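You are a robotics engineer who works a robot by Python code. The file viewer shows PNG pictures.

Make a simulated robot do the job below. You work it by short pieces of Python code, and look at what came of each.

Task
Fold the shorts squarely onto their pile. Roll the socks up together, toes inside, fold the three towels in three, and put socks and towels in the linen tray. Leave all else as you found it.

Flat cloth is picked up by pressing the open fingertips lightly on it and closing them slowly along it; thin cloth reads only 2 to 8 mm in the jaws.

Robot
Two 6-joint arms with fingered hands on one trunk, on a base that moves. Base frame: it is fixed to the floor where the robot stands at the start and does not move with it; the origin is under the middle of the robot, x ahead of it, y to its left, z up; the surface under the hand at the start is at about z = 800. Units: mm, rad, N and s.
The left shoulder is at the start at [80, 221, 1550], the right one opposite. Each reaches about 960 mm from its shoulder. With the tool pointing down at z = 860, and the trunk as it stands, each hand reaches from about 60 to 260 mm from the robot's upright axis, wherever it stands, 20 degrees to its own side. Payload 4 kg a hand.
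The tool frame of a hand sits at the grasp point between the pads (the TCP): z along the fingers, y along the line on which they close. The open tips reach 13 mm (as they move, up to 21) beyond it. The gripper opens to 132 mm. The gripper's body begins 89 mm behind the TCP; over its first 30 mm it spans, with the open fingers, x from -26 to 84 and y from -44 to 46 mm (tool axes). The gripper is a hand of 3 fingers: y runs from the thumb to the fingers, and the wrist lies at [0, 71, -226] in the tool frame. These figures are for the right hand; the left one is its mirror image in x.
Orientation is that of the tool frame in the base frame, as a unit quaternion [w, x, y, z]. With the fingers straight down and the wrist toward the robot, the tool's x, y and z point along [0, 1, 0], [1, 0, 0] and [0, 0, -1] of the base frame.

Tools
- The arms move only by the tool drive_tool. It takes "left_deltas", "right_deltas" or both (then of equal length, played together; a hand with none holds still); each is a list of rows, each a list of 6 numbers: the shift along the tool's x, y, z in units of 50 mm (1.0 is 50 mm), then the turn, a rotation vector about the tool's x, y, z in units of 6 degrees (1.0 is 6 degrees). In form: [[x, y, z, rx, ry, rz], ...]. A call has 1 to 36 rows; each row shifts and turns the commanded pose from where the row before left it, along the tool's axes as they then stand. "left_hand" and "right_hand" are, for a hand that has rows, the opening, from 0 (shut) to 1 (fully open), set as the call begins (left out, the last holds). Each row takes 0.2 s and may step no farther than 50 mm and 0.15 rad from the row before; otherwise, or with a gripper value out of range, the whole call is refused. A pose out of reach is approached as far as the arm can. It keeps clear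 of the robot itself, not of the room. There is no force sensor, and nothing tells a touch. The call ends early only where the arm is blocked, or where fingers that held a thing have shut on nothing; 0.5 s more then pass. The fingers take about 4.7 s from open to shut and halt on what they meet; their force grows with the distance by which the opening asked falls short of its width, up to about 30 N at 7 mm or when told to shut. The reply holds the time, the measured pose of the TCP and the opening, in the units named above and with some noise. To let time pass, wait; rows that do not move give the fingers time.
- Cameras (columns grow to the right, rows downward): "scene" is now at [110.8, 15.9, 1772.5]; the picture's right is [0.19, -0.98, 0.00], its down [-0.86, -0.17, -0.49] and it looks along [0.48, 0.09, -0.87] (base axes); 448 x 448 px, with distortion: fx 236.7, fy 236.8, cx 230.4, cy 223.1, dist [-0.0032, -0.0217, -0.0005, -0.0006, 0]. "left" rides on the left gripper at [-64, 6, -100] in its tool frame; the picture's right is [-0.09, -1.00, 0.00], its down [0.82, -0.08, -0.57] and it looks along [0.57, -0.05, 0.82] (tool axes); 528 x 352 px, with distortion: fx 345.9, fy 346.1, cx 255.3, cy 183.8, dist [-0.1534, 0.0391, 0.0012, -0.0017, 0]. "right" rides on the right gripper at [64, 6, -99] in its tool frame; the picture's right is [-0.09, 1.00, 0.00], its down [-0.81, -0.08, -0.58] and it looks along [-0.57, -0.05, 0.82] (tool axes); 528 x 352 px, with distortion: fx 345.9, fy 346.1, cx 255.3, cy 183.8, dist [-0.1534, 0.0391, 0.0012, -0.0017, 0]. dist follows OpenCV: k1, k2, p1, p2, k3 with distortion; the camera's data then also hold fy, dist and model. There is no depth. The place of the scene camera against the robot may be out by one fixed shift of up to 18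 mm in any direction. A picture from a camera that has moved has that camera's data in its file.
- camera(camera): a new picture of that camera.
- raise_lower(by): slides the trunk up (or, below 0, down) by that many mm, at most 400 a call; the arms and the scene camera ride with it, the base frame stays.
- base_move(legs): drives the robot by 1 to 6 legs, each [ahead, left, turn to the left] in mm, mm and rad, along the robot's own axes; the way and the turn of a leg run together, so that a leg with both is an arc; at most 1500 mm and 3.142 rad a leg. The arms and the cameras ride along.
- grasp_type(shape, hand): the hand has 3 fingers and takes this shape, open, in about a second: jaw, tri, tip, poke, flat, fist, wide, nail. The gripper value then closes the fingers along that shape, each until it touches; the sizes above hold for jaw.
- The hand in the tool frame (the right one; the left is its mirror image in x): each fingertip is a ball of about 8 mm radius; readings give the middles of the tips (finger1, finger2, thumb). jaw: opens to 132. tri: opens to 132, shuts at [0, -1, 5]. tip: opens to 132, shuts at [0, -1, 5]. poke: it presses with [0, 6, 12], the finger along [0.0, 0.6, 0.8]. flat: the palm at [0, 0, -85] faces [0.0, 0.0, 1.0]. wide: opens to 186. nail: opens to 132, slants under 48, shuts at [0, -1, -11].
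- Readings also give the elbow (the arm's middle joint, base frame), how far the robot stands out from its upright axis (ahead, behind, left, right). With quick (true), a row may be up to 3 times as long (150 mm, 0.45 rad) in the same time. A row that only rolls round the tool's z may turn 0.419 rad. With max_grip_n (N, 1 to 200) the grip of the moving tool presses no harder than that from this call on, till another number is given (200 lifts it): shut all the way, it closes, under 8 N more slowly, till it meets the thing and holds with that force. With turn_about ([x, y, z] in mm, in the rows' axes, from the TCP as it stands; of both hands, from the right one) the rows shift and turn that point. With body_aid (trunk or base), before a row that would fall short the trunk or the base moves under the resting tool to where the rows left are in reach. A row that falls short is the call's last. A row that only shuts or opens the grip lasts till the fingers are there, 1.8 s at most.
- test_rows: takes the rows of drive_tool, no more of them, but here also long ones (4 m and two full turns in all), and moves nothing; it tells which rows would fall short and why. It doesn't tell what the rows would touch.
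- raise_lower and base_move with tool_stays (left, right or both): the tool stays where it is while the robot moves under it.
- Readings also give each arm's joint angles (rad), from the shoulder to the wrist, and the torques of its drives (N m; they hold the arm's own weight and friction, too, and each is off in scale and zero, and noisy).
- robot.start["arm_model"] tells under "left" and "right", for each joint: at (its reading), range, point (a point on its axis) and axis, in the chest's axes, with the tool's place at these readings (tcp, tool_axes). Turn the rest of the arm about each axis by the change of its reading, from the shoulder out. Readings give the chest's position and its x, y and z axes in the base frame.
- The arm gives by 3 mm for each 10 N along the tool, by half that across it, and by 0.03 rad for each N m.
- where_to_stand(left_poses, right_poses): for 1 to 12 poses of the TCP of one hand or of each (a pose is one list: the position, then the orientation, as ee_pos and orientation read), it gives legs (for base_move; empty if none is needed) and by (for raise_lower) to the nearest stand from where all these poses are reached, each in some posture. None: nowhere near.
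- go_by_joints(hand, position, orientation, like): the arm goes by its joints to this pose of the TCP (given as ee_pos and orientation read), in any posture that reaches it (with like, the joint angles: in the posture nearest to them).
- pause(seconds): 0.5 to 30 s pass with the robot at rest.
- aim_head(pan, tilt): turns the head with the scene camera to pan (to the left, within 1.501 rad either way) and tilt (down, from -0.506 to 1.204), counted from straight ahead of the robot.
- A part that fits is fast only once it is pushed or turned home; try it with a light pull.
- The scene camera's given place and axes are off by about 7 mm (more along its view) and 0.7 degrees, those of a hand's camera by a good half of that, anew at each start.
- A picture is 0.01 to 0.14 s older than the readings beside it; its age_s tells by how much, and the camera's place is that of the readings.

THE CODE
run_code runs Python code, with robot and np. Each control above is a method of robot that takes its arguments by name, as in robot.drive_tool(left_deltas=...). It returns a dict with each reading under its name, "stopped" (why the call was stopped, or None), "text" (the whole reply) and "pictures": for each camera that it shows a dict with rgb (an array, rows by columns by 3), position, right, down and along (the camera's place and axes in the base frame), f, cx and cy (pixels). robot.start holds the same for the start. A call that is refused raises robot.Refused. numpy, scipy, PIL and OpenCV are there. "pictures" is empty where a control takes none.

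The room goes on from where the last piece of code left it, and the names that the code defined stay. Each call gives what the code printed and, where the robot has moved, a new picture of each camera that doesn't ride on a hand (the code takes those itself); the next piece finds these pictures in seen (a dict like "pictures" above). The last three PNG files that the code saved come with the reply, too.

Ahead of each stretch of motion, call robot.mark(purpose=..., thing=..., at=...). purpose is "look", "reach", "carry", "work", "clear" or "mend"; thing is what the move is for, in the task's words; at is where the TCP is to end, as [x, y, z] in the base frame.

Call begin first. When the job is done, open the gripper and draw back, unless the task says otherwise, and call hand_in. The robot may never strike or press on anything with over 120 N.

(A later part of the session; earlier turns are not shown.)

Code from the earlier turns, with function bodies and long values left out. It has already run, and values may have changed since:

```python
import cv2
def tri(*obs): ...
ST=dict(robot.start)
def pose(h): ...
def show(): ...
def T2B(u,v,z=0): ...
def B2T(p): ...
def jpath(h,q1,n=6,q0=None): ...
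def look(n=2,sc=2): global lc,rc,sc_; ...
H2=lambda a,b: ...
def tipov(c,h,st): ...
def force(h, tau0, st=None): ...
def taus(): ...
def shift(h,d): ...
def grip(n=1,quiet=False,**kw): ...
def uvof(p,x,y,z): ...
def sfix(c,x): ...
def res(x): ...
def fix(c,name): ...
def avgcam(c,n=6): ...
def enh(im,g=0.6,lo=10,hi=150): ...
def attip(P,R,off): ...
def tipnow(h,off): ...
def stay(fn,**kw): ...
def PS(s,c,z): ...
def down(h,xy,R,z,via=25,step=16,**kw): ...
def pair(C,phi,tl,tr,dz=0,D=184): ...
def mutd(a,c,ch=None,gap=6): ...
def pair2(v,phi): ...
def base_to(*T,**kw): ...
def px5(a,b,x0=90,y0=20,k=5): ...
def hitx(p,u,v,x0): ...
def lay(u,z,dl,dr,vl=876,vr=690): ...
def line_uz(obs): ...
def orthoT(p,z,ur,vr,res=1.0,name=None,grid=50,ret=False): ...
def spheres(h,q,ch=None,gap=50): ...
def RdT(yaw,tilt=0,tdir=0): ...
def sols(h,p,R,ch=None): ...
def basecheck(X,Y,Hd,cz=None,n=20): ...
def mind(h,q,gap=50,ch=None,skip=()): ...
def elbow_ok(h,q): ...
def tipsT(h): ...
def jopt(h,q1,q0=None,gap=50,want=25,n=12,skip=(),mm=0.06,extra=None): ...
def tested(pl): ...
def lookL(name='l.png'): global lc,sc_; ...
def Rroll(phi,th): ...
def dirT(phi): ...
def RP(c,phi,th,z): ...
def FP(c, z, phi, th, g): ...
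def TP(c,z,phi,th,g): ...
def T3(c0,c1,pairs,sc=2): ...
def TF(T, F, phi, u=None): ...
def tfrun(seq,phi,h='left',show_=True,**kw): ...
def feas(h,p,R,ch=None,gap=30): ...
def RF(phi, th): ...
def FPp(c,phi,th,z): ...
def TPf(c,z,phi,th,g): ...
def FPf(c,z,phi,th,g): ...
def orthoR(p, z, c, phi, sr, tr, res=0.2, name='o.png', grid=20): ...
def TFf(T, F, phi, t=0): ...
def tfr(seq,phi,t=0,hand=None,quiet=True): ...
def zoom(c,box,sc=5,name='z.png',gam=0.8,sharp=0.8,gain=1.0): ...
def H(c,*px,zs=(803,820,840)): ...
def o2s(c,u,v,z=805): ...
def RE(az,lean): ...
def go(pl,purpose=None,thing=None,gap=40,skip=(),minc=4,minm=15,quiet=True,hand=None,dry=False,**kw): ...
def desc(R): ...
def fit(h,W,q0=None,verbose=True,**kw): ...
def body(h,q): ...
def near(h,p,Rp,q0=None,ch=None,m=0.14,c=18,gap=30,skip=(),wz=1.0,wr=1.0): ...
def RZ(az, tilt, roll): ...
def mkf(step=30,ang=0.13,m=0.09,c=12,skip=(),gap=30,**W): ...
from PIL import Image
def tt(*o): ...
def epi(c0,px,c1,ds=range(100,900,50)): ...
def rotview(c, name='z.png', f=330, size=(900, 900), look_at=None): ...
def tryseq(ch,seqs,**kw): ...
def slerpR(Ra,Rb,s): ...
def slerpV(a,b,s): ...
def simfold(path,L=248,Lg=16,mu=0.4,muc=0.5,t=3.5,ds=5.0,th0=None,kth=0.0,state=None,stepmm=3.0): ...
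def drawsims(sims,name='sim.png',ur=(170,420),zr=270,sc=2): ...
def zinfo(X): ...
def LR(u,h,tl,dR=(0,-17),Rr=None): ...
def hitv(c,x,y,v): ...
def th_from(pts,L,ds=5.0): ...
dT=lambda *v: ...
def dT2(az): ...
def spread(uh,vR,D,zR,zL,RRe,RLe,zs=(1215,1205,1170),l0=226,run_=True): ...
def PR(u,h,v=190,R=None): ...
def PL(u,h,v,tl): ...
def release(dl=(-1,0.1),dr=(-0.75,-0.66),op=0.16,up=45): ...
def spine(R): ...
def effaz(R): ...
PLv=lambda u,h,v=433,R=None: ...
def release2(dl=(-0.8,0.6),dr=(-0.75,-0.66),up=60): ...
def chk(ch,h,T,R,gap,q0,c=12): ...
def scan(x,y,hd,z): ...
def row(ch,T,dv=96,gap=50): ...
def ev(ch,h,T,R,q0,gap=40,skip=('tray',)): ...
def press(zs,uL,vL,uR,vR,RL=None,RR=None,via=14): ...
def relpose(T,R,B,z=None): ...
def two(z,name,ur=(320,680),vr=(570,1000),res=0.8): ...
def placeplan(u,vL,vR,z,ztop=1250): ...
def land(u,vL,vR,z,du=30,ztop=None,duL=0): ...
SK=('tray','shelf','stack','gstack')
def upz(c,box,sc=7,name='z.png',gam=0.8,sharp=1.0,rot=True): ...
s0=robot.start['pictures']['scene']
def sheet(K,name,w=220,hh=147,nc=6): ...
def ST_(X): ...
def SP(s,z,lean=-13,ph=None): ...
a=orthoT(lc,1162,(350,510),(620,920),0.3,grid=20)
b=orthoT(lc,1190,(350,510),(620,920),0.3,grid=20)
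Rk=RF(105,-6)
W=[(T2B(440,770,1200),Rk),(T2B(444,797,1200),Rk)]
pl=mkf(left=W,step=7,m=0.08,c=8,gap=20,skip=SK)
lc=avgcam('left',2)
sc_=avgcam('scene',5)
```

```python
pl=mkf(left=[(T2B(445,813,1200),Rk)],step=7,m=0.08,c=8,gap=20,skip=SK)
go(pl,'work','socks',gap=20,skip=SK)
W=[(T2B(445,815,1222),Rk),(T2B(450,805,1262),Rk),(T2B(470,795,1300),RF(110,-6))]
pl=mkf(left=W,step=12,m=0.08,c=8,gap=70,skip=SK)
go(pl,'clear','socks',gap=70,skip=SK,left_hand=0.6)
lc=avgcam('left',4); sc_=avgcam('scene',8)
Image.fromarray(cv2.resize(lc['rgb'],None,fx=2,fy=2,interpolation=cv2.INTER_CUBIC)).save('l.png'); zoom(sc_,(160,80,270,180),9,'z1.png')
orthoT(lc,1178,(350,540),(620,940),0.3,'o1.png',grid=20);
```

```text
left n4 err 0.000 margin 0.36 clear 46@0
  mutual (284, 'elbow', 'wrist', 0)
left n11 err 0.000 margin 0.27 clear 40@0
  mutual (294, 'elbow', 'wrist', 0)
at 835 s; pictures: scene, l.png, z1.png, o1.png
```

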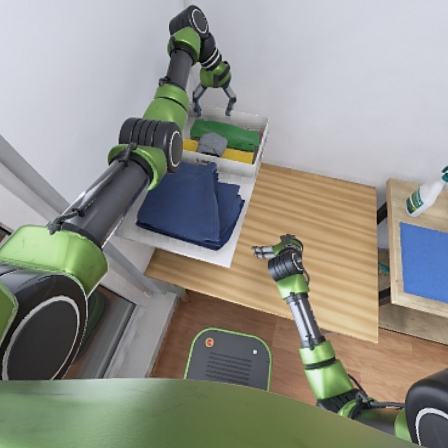

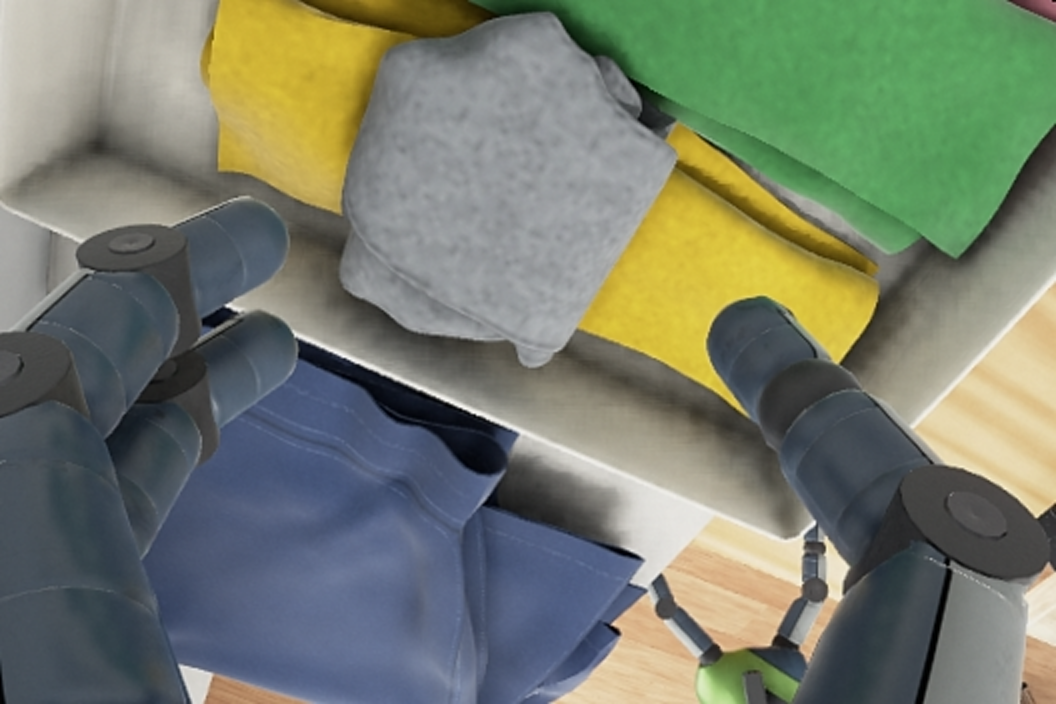

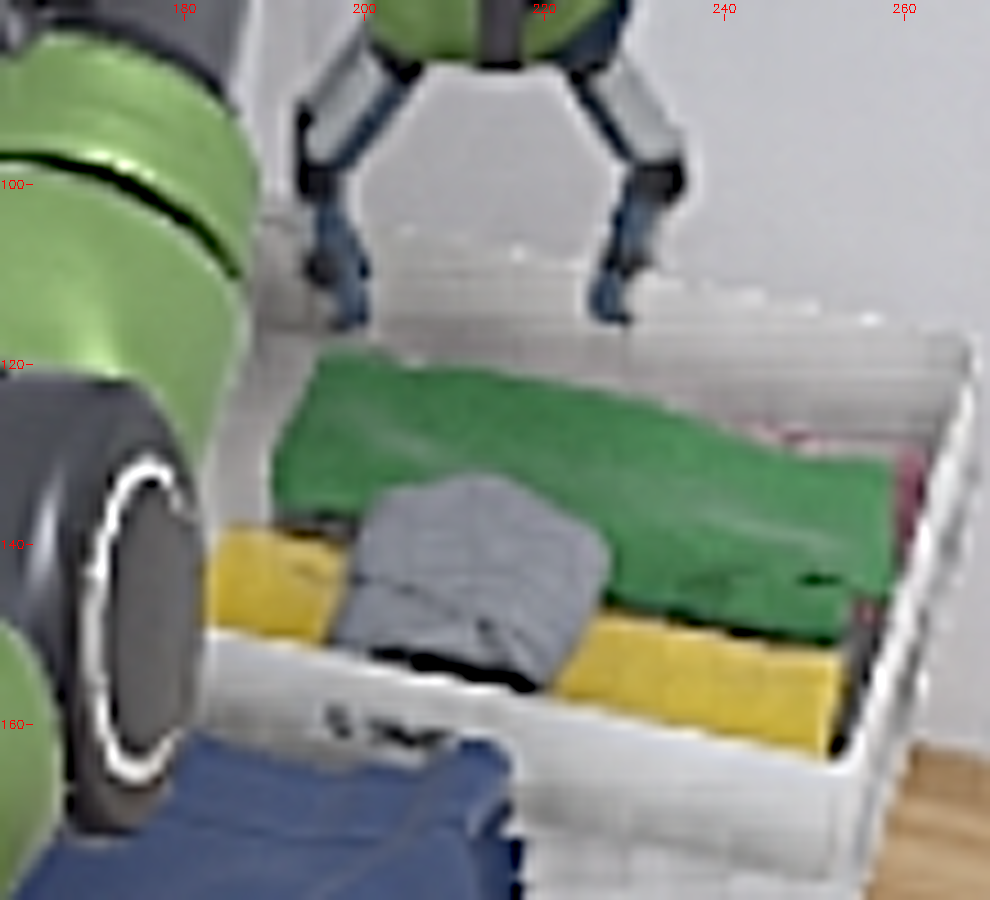

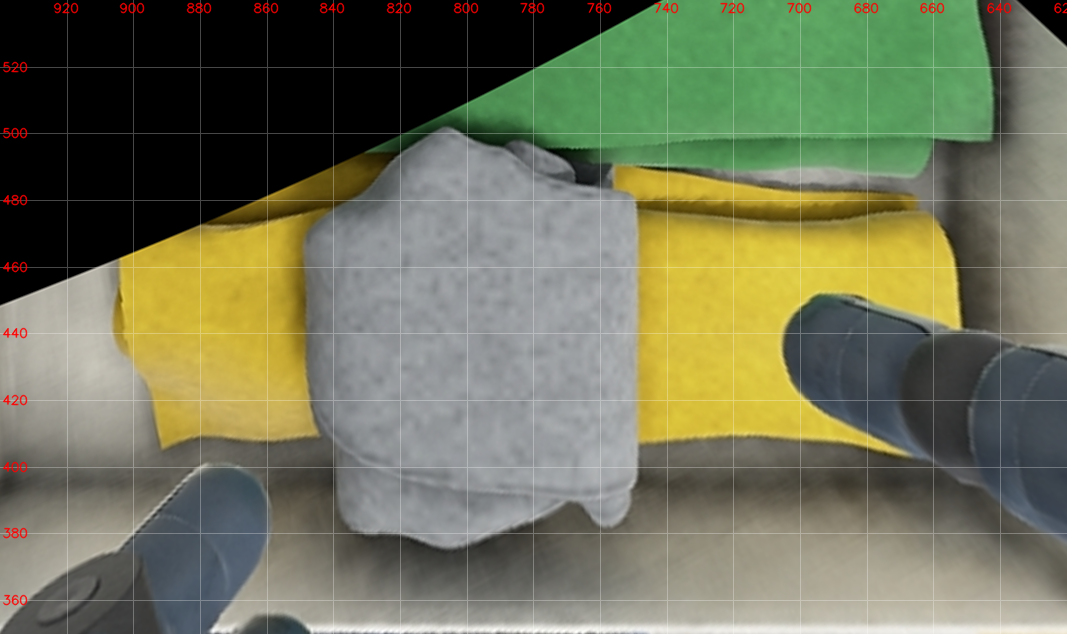

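```python
W=[(T2B(430,680,1325),RdT(130,8,60)),(T2B(370,500,1290),RdT(150,12,20))]
pl=mkf(left=W,step=36,m=0.1,c=20,gap=130)
go(pl,'clear','socks',gap=130,left_hand=1.0)
show()
sc_=avgcam('scene',10)
zoom(sc_,(90,90,290,280),5,'z1.png')
a=orthoT(sc_,1205,(20,660),(560,990),0.7); b=orthoT(fix(dict(s0),'scene') if False else s0,1165,(20,660),(560,990),0.7)
Image.fromarray(np.hstack([a,b])).save('o1.png')
```

```text
left n10 err 0.000 margin 0.10 clear 57@8
  mutual (102, 'elbow', 'wrist', 9)
t 838.2 stopped None base [115.6, 120.5, 0.171] chest [115.5, 120.7, 1583.1]
left [777.0, 139.5, 1292.2] gap 130.6 q [-0.54  0.67  1.6  -0.01 -1.41  2.91] tau [ 0.3  20.26  7.91  0.04  0.6  -0.09]
right [610.2, 123.7, 1005.4] gap 125.5 q [-0.43 -0.26  1.87 -0.71 -0.99 -1.33] tau [ 0.59  6.03  8.52 -0.47  0.37  0.49]
at 838 s; pictures: scene, z1.png, o1.png
```

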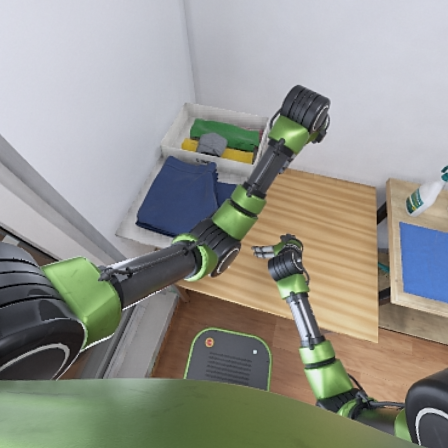

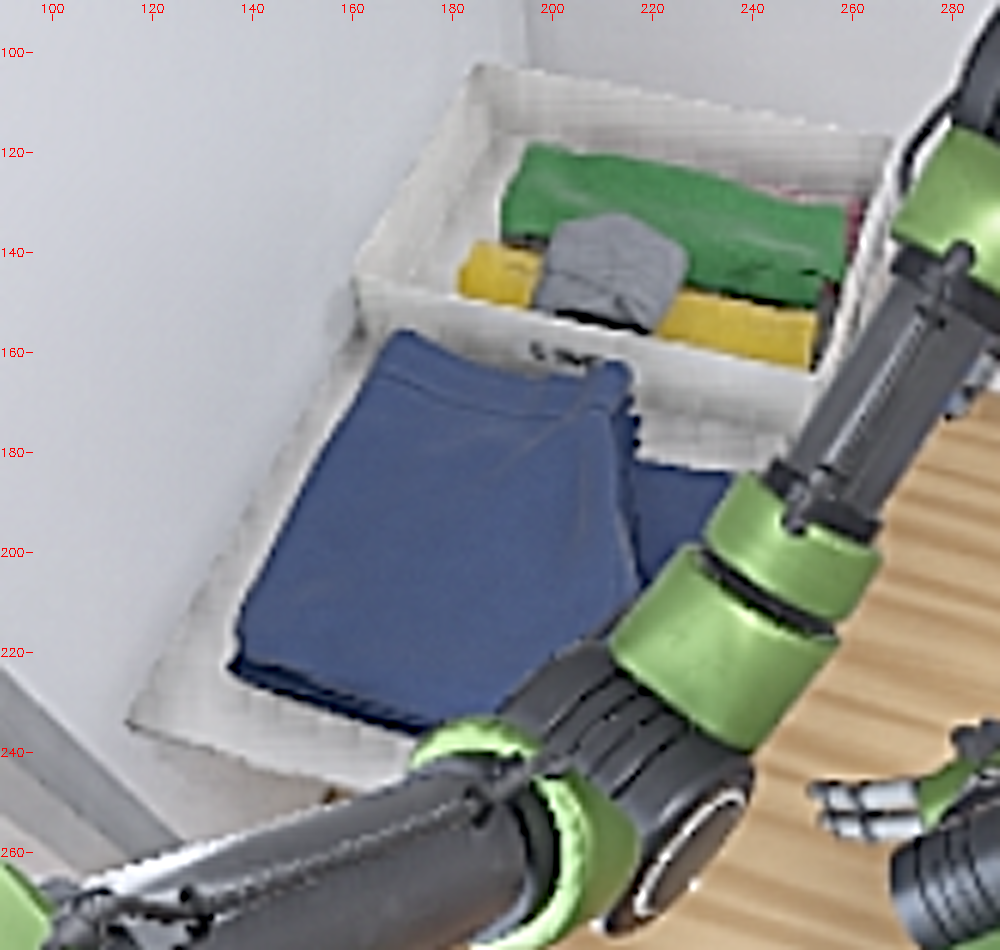

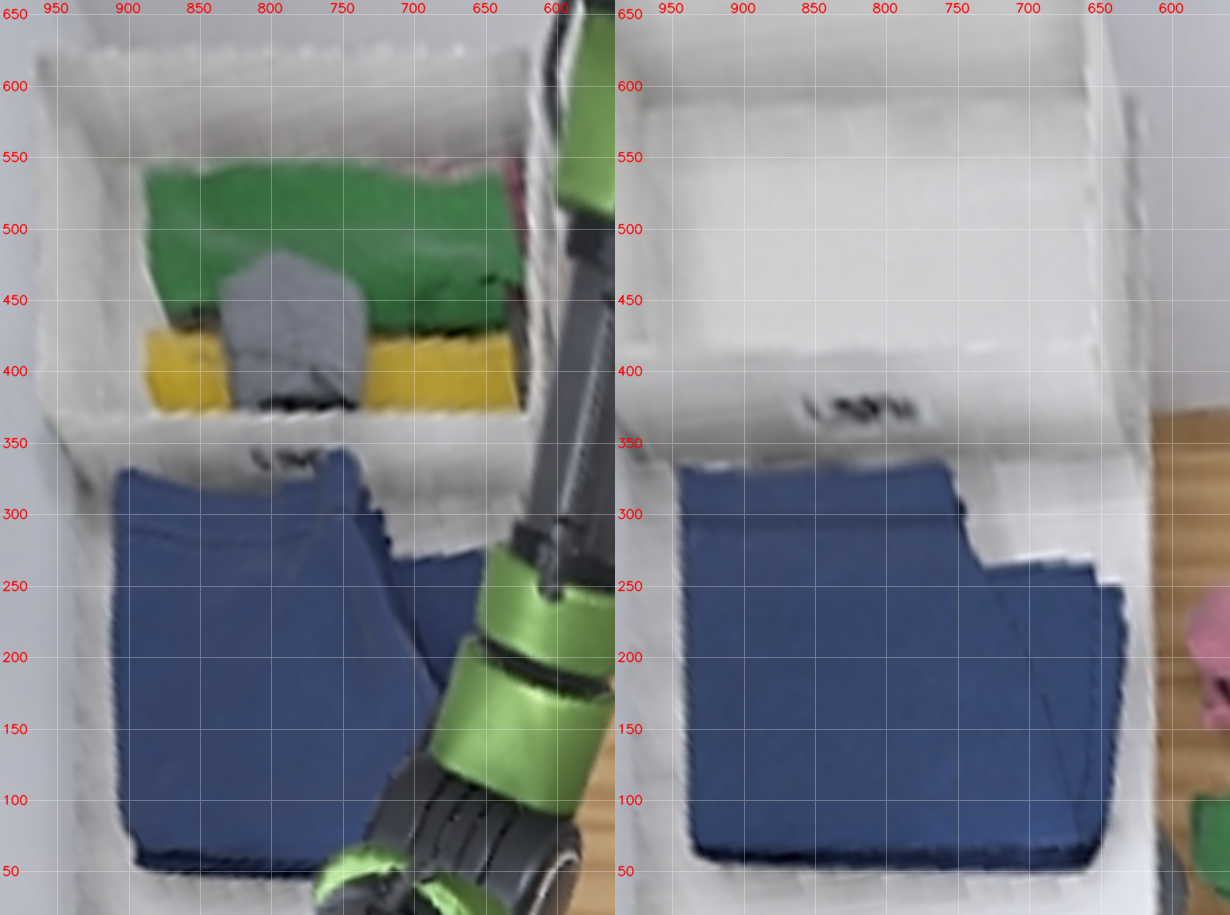

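Request:
hand_in()

```text
Handed in.
```

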